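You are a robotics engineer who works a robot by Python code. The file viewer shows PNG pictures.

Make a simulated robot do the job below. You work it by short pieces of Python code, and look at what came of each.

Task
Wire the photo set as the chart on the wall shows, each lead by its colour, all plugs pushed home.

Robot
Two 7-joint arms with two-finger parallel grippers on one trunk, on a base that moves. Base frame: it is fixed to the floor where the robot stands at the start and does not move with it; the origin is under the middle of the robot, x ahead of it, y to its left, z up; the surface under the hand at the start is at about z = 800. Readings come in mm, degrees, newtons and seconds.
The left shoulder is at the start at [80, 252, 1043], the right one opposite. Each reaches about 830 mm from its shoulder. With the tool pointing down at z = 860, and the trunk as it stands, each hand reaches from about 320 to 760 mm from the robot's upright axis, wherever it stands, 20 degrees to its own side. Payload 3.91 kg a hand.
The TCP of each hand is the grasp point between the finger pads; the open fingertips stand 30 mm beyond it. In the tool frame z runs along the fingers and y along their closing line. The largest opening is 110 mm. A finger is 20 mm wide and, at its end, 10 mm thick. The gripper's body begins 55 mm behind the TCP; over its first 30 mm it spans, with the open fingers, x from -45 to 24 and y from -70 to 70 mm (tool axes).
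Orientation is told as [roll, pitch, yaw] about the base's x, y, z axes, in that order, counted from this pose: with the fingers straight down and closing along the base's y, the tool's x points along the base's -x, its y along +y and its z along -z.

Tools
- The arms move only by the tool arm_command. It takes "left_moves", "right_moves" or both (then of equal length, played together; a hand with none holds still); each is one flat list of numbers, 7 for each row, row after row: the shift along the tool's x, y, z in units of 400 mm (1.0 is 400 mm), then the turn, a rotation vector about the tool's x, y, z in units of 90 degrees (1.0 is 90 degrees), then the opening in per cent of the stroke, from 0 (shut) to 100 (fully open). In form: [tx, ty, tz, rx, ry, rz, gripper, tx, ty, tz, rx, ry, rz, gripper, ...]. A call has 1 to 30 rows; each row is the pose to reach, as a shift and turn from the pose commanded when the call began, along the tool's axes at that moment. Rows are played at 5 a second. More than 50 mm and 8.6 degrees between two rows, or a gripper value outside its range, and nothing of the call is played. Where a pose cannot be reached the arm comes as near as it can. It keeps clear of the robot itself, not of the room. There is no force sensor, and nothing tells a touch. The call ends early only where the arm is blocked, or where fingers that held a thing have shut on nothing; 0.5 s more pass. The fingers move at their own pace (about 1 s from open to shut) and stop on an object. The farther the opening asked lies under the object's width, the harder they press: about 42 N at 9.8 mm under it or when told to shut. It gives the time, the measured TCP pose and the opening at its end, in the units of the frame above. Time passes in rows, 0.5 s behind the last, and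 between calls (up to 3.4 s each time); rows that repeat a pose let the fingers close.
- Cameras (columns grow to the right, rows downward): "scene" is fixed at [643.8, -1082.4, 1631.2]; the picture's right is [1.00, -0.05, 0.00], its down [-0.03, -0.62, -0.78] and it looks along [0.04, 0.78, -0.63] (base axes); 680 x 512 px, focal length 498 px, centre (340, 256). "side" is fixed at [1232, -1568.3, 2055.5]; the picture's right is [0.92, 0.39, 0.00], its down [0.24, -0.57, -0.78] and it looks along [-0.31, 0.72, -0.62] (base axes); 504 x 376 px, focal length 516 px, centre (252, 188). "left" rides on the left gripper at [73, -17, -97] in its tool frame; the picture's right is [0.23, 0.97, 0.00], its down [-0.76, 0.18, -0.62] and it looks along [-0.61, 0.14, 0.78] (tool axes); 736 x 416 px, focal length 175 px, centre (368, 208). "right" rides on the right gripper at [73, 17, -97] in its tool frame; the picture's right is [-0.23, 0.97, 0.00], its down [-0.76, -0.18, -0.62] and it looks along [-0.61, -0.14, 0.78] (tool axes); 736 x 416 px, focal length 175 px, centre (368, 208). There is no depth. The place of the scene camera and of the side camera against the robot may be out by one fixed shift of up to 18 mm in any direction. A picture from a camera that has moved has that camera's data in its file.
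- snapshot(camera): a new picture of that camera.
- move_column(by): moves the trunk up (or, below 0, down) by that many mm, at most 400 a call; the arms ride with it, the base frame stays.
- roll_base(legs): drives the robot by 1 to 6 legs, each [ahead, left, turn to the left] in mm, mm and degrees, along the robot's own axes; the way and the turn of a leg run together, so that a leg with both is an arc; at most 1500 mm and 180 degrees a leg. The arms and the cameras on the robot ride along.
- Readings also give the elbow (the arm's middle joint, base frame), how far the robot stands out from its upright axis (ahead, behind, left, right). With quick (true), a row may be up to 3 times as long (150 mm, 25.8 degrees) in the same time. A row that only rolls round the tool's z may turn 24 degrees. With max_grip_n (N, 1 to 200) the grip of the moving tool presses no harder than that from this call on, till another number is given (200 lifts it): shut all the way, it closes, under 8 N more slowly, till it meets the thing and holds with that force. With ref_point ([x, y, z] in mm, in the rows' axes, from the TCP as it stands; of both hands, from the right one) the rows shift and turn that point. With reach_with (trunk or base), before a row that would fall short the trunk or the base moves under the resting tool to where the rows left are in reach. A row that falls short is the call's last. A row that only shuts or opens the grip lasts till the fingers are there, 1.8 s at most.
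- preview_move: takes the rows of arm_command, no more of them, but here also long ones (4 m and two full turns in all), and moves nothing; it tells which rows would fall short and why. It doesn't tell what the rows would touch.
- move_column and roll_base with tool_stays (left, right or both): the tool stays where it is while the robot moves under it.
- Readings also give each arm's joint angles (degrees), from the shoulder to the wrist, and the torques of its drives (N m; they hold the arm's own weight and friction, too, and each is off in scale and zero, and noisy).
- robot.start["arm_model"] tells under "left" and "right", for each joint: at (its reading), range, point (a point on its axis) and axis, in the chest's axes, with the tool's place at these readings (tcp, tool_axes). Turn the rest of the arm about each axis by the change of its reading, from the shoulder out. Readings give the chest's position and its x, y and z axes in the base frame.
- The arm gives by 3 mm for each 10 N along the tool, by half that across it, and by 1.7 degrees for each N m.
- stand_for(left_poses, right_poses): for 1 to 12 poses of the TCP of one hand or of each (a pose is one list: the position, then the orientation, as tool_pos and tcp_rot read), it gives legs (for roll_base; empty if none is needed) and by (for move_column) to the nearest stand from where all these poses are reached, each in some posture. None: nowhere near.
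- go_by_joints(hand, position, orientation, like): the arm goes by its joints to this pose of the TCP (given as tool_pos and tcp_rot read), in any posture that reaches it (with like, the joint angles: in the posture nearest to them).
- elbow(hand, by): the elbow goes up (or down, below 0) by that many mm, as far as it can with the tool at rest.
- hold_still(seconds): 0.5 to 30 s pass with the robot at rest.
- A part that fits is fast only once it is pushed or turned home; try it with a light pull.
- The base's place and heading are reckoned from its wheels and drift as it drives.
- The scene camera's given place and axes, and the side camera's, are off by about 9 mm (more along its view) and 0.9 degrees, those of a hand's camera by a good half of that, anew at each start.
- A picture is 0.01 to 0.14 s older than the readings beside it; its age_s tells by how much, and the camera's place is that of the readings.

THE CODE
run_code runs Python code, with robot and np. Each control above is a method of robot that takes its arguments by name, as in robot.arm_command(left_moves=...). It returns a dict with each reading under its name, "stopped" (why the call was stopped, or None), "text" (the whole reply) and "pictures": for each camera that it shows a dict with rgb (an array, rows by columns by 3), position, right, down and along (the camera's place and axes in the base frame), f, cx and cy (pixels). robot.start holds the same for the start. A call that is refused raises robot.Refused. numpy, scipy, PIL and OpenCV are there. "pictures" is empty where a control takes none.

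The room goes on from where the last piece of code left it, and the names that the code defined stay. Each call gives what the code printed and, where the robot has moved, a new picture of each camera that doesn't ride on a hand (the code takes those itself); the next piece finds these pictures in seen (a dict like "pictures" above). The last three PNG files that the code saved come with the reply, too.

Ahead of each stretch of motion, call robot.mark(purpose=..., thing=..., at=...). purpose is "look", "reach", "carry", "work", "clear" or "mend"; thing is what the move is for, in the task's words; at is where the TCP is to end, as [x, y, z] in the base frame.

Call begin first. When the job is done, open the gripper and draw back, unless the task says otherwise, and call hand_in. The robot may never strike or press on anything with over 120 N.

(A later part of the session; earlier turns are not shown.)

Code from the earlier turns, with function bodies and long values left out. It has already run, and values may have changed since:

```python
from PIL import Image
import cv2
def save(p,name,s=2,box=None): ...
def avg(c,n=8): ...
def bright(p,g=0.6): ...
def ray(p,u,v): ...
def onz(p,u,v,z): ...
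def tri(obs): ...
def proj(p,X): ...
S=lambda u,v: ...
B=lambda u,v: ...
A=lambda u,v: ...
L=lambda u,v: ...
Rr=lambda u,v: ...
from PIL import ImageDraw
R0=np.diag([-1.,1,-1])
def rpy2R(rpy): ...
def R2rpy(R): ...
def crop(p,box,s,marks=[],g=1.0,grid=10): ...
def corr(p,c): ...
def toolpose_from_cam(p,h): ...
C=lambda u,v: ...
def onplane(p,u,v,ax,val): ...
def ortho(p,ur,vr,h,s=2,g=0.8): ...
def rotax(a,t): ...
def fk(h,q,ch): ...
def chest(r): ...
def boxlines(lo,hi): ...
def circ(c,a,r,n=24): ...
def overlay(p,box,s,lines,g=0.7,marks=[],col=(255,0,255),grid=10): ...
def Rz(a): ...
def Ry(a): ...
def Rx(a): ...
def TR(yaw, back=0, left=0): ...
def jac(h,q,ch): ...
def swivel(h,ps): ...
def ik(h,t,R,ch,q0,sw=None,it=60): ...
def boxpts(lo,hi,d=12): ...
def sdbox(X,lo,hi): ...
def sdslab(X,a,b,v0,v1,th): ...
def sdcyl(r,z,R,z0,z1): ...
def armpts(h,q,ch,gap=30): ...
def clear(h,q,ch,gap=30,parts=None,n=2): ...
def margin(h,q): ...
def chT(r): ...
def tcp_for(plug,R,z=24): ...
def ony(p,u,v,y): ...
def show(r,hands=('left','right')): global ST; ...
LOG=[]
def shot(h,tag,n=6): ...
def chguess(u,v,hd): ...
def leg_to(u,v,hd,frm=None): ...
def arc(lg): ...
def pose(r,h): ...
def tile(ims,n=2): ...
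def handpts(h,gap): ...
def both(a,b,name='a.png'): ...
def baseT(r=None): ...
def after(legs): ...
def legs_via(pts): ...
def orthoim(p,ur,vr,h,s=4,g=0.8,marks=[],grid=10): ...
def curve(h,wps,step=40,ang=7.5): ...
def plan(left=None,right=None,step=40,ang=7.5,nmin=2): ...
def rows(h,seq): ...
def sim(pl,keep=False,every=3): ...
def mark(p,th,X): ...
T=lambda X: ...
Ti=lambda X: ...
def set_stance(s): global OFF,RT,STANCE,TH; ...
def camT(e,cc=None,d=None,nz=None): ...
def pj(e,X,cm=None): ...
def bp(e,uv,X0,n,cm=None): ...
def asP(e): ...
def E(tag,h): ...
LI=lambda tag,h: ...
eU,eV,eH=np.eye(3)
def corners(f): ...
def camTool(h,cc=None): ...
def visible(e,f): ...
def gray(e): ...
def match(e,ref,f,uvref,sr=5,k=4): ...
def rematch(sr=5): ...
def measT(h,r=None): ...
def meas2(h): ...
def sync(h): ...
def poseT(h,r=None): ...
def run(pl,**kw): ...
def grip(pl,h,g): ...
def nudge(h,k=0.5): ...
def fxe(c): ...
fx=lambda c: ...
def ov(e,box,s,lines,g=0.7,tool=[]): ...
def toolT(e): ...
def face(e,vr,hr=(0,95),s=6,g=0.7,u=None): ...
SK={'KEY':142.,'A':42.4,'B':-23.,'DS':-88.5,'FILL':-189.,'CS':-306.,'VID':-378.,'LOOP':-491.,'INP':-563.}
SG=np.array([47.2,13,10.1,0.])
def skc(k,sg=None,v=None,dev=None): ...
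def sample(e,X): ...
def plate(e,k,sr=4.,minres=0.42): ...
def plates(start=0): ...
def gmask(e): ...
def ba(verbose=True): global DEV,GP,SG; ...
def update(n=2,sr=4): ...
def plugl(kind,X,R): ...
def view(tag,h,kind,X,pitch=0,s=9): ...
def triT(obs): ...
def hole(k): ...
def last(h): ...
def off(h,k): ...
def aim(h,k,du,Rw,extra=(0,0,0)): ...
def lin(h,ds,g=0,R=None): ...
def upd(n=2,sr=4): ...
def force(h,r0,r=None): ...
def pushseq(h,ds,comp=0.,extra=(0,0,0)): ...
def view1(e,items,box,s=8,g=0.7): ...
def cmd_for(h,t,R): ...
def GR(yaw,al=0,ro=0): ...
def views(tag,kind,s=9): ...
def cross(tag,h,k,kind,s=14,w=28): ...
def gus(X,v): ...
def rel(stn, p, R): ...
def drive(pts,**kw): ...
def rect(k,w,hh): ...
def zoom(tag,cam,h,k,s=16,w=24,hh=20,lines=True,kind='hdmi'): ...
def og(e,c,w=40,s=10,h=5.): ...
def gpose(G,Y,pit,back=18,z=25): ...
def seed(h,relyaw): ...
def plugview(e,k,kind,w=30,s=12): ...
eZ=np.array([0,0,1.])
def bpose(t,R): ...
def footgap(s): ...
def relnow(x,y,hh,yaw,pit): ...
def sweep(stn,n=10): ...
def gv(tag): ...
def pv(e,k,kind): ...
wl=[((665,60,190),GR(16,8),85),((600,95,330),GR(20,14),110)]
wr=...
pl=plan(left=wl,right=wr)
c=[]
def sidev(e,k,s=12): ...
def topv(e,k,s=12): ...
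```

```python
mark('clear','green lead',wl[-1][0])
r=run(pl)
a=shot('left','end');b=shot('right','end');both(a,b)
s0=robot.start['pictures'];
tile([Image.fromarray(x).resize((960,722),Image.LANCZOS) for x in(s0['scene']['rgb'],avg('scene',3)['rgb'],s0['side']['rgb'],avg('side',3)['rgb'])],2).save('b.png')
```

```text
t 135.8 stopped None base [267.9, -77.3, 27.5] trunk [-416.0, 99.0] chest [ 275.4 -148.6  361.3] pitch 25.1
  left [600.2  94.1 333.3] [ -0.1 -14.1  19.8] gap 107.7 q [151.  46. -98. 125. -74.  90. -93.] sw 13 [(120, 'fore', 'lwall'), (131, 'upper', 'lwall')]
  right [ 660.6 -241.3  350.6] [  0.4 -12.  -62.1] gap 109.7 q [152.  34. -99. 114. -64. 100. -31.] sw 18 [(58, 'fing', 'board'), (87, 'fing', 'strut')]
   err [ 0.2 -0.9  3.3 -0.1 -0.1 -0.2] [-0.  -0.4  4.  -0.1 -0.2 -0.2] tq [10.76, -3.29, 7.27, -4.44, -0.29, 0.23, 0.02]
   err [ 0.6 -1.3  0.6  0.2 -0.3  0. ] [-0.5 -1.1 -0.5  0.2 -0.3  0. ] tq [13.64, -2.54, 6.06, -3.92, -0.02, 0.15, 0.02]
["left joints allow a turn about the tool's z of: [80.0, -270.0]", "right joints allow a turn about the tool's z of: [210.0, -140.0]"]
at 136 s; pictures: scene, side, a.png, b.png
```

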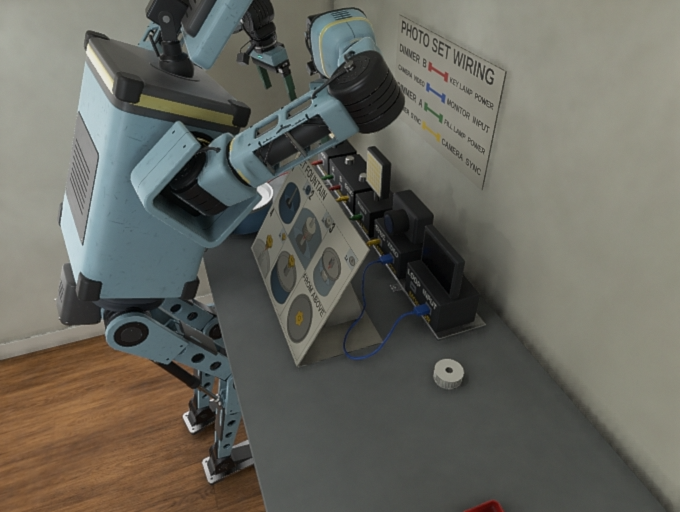

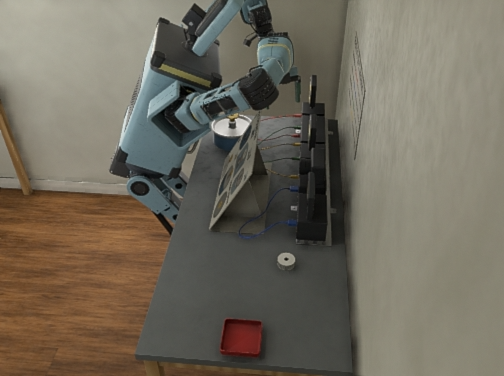

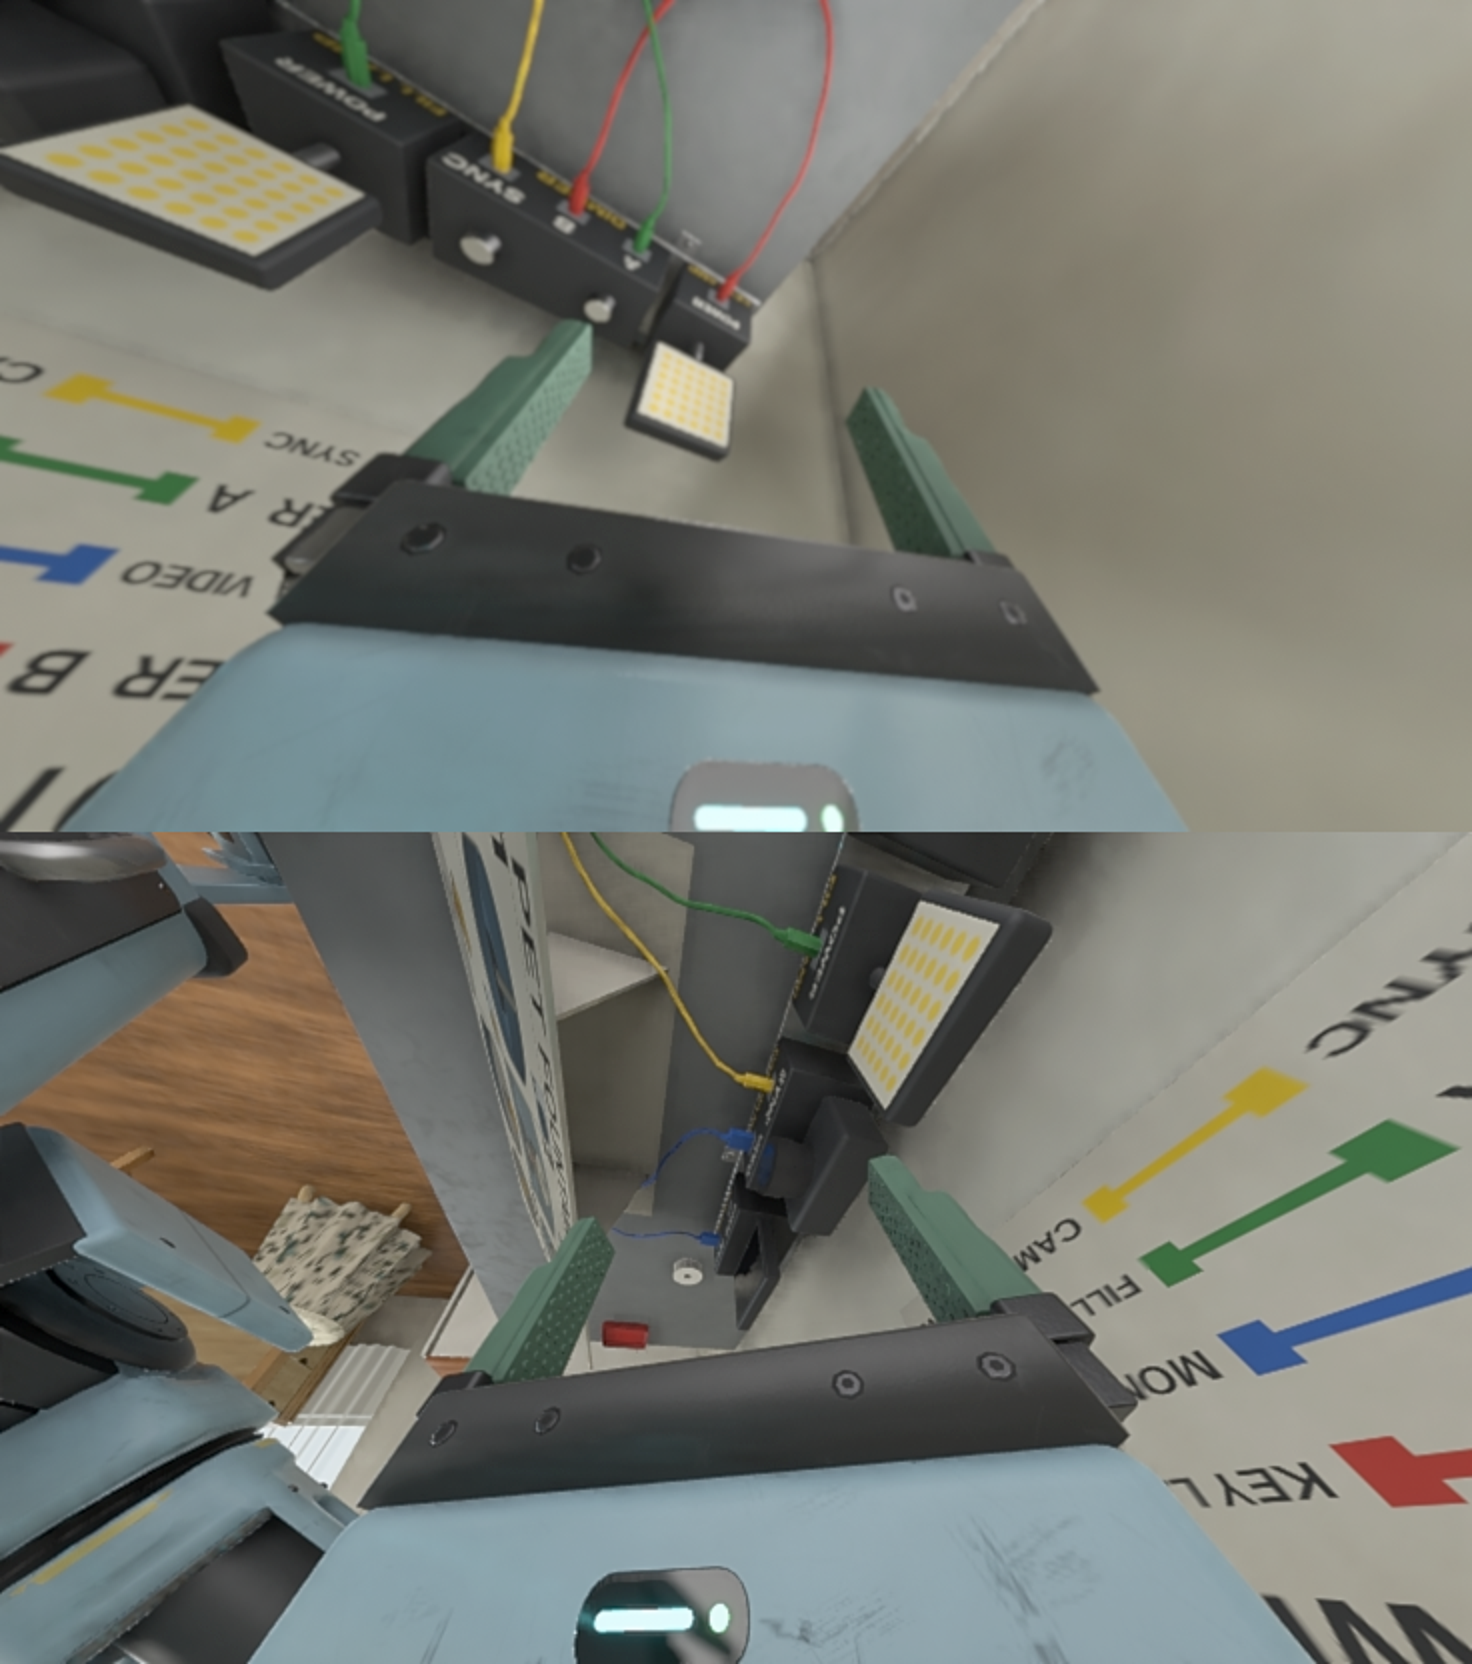

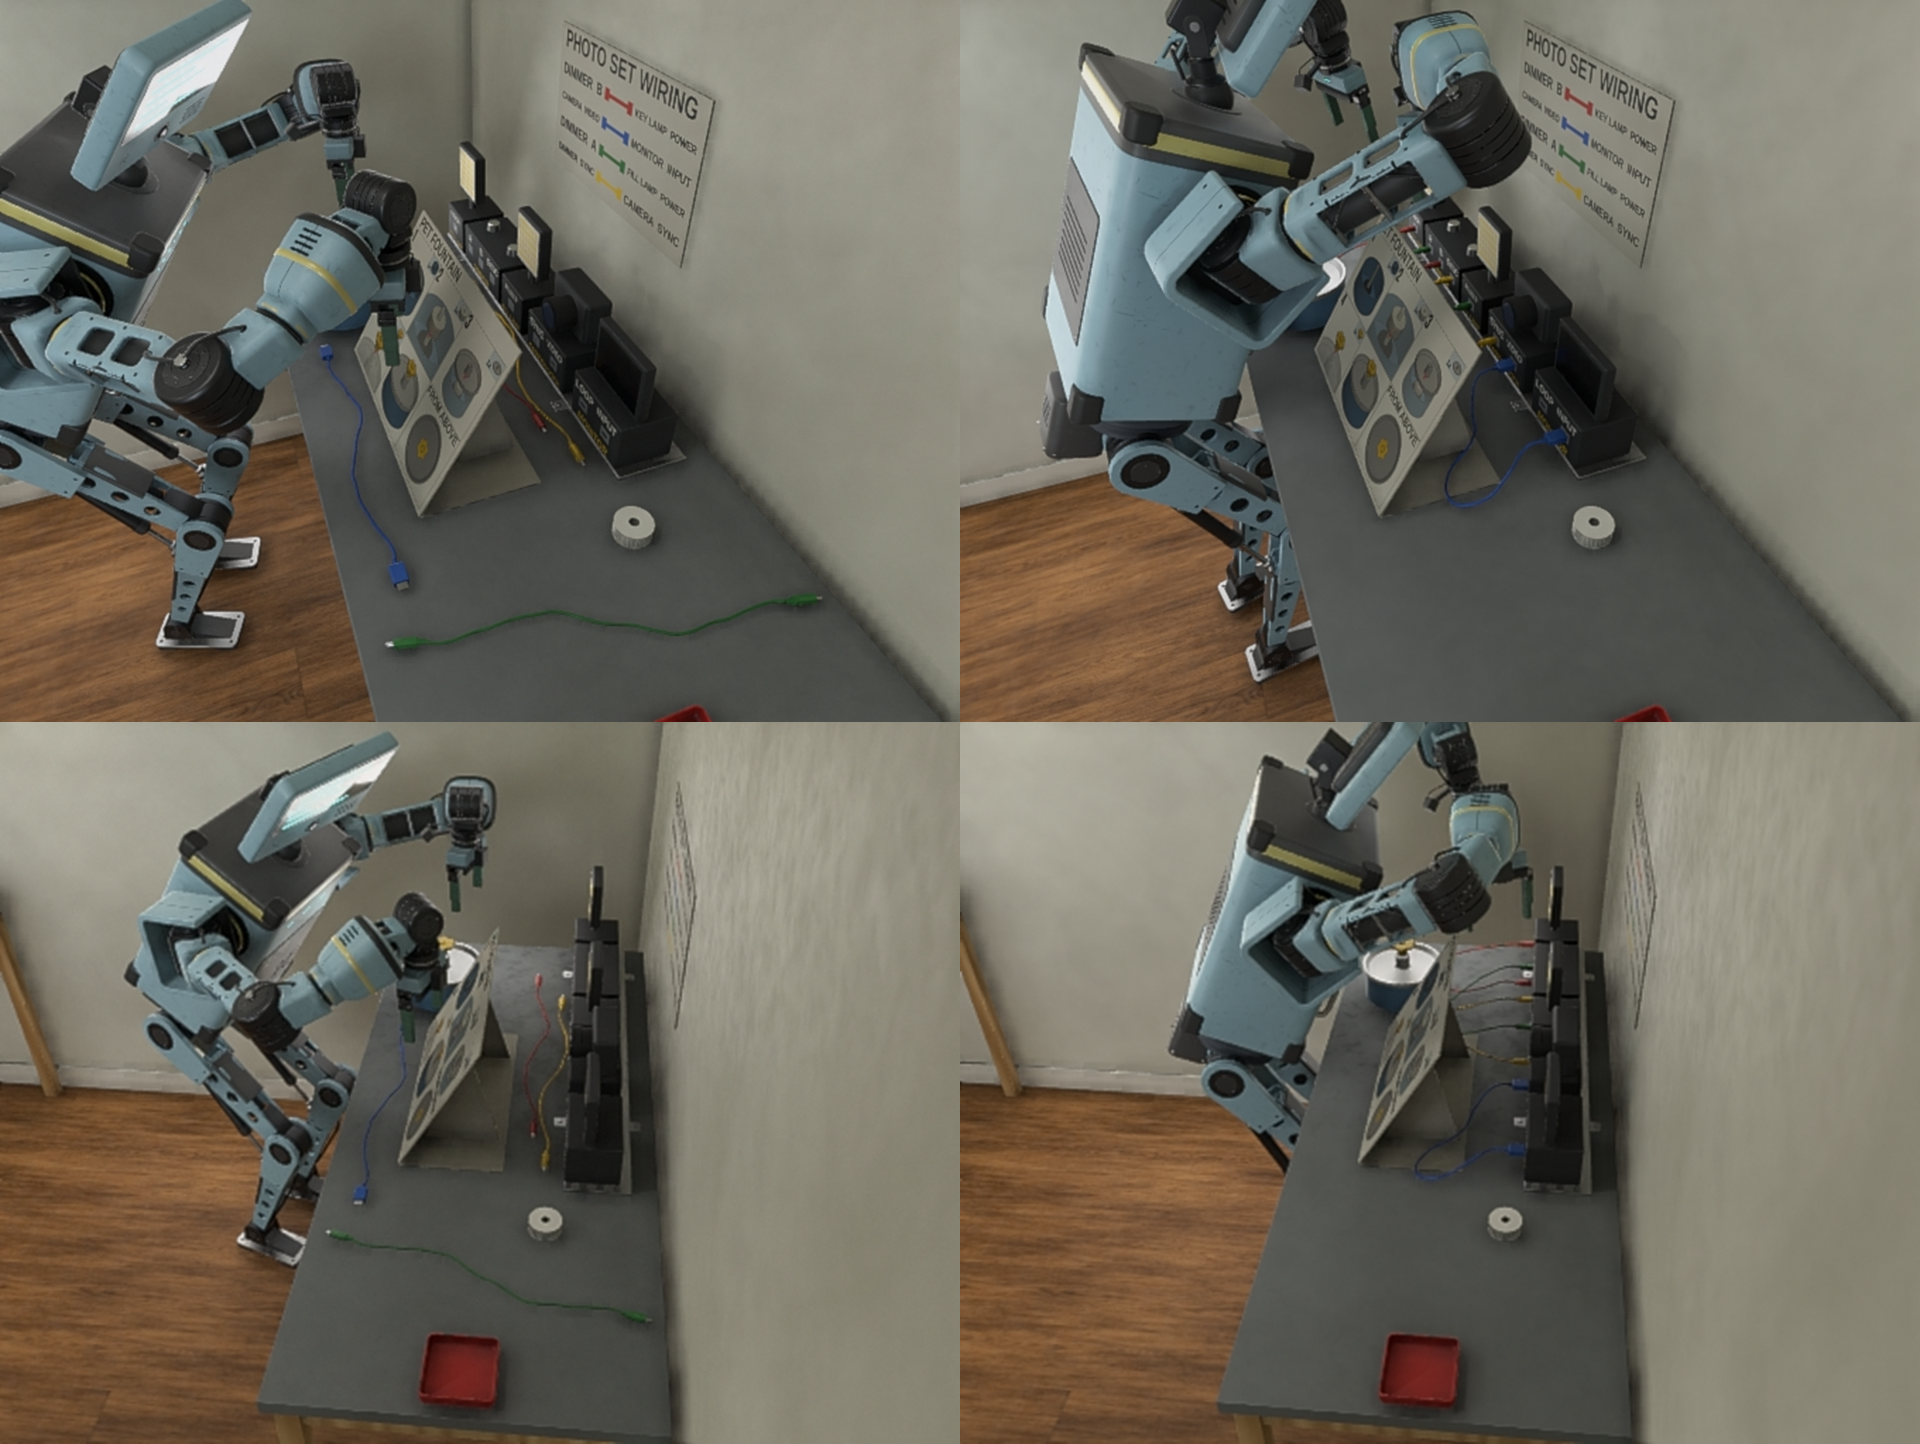

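Request:
hand_in()

```text
Handed in.
```

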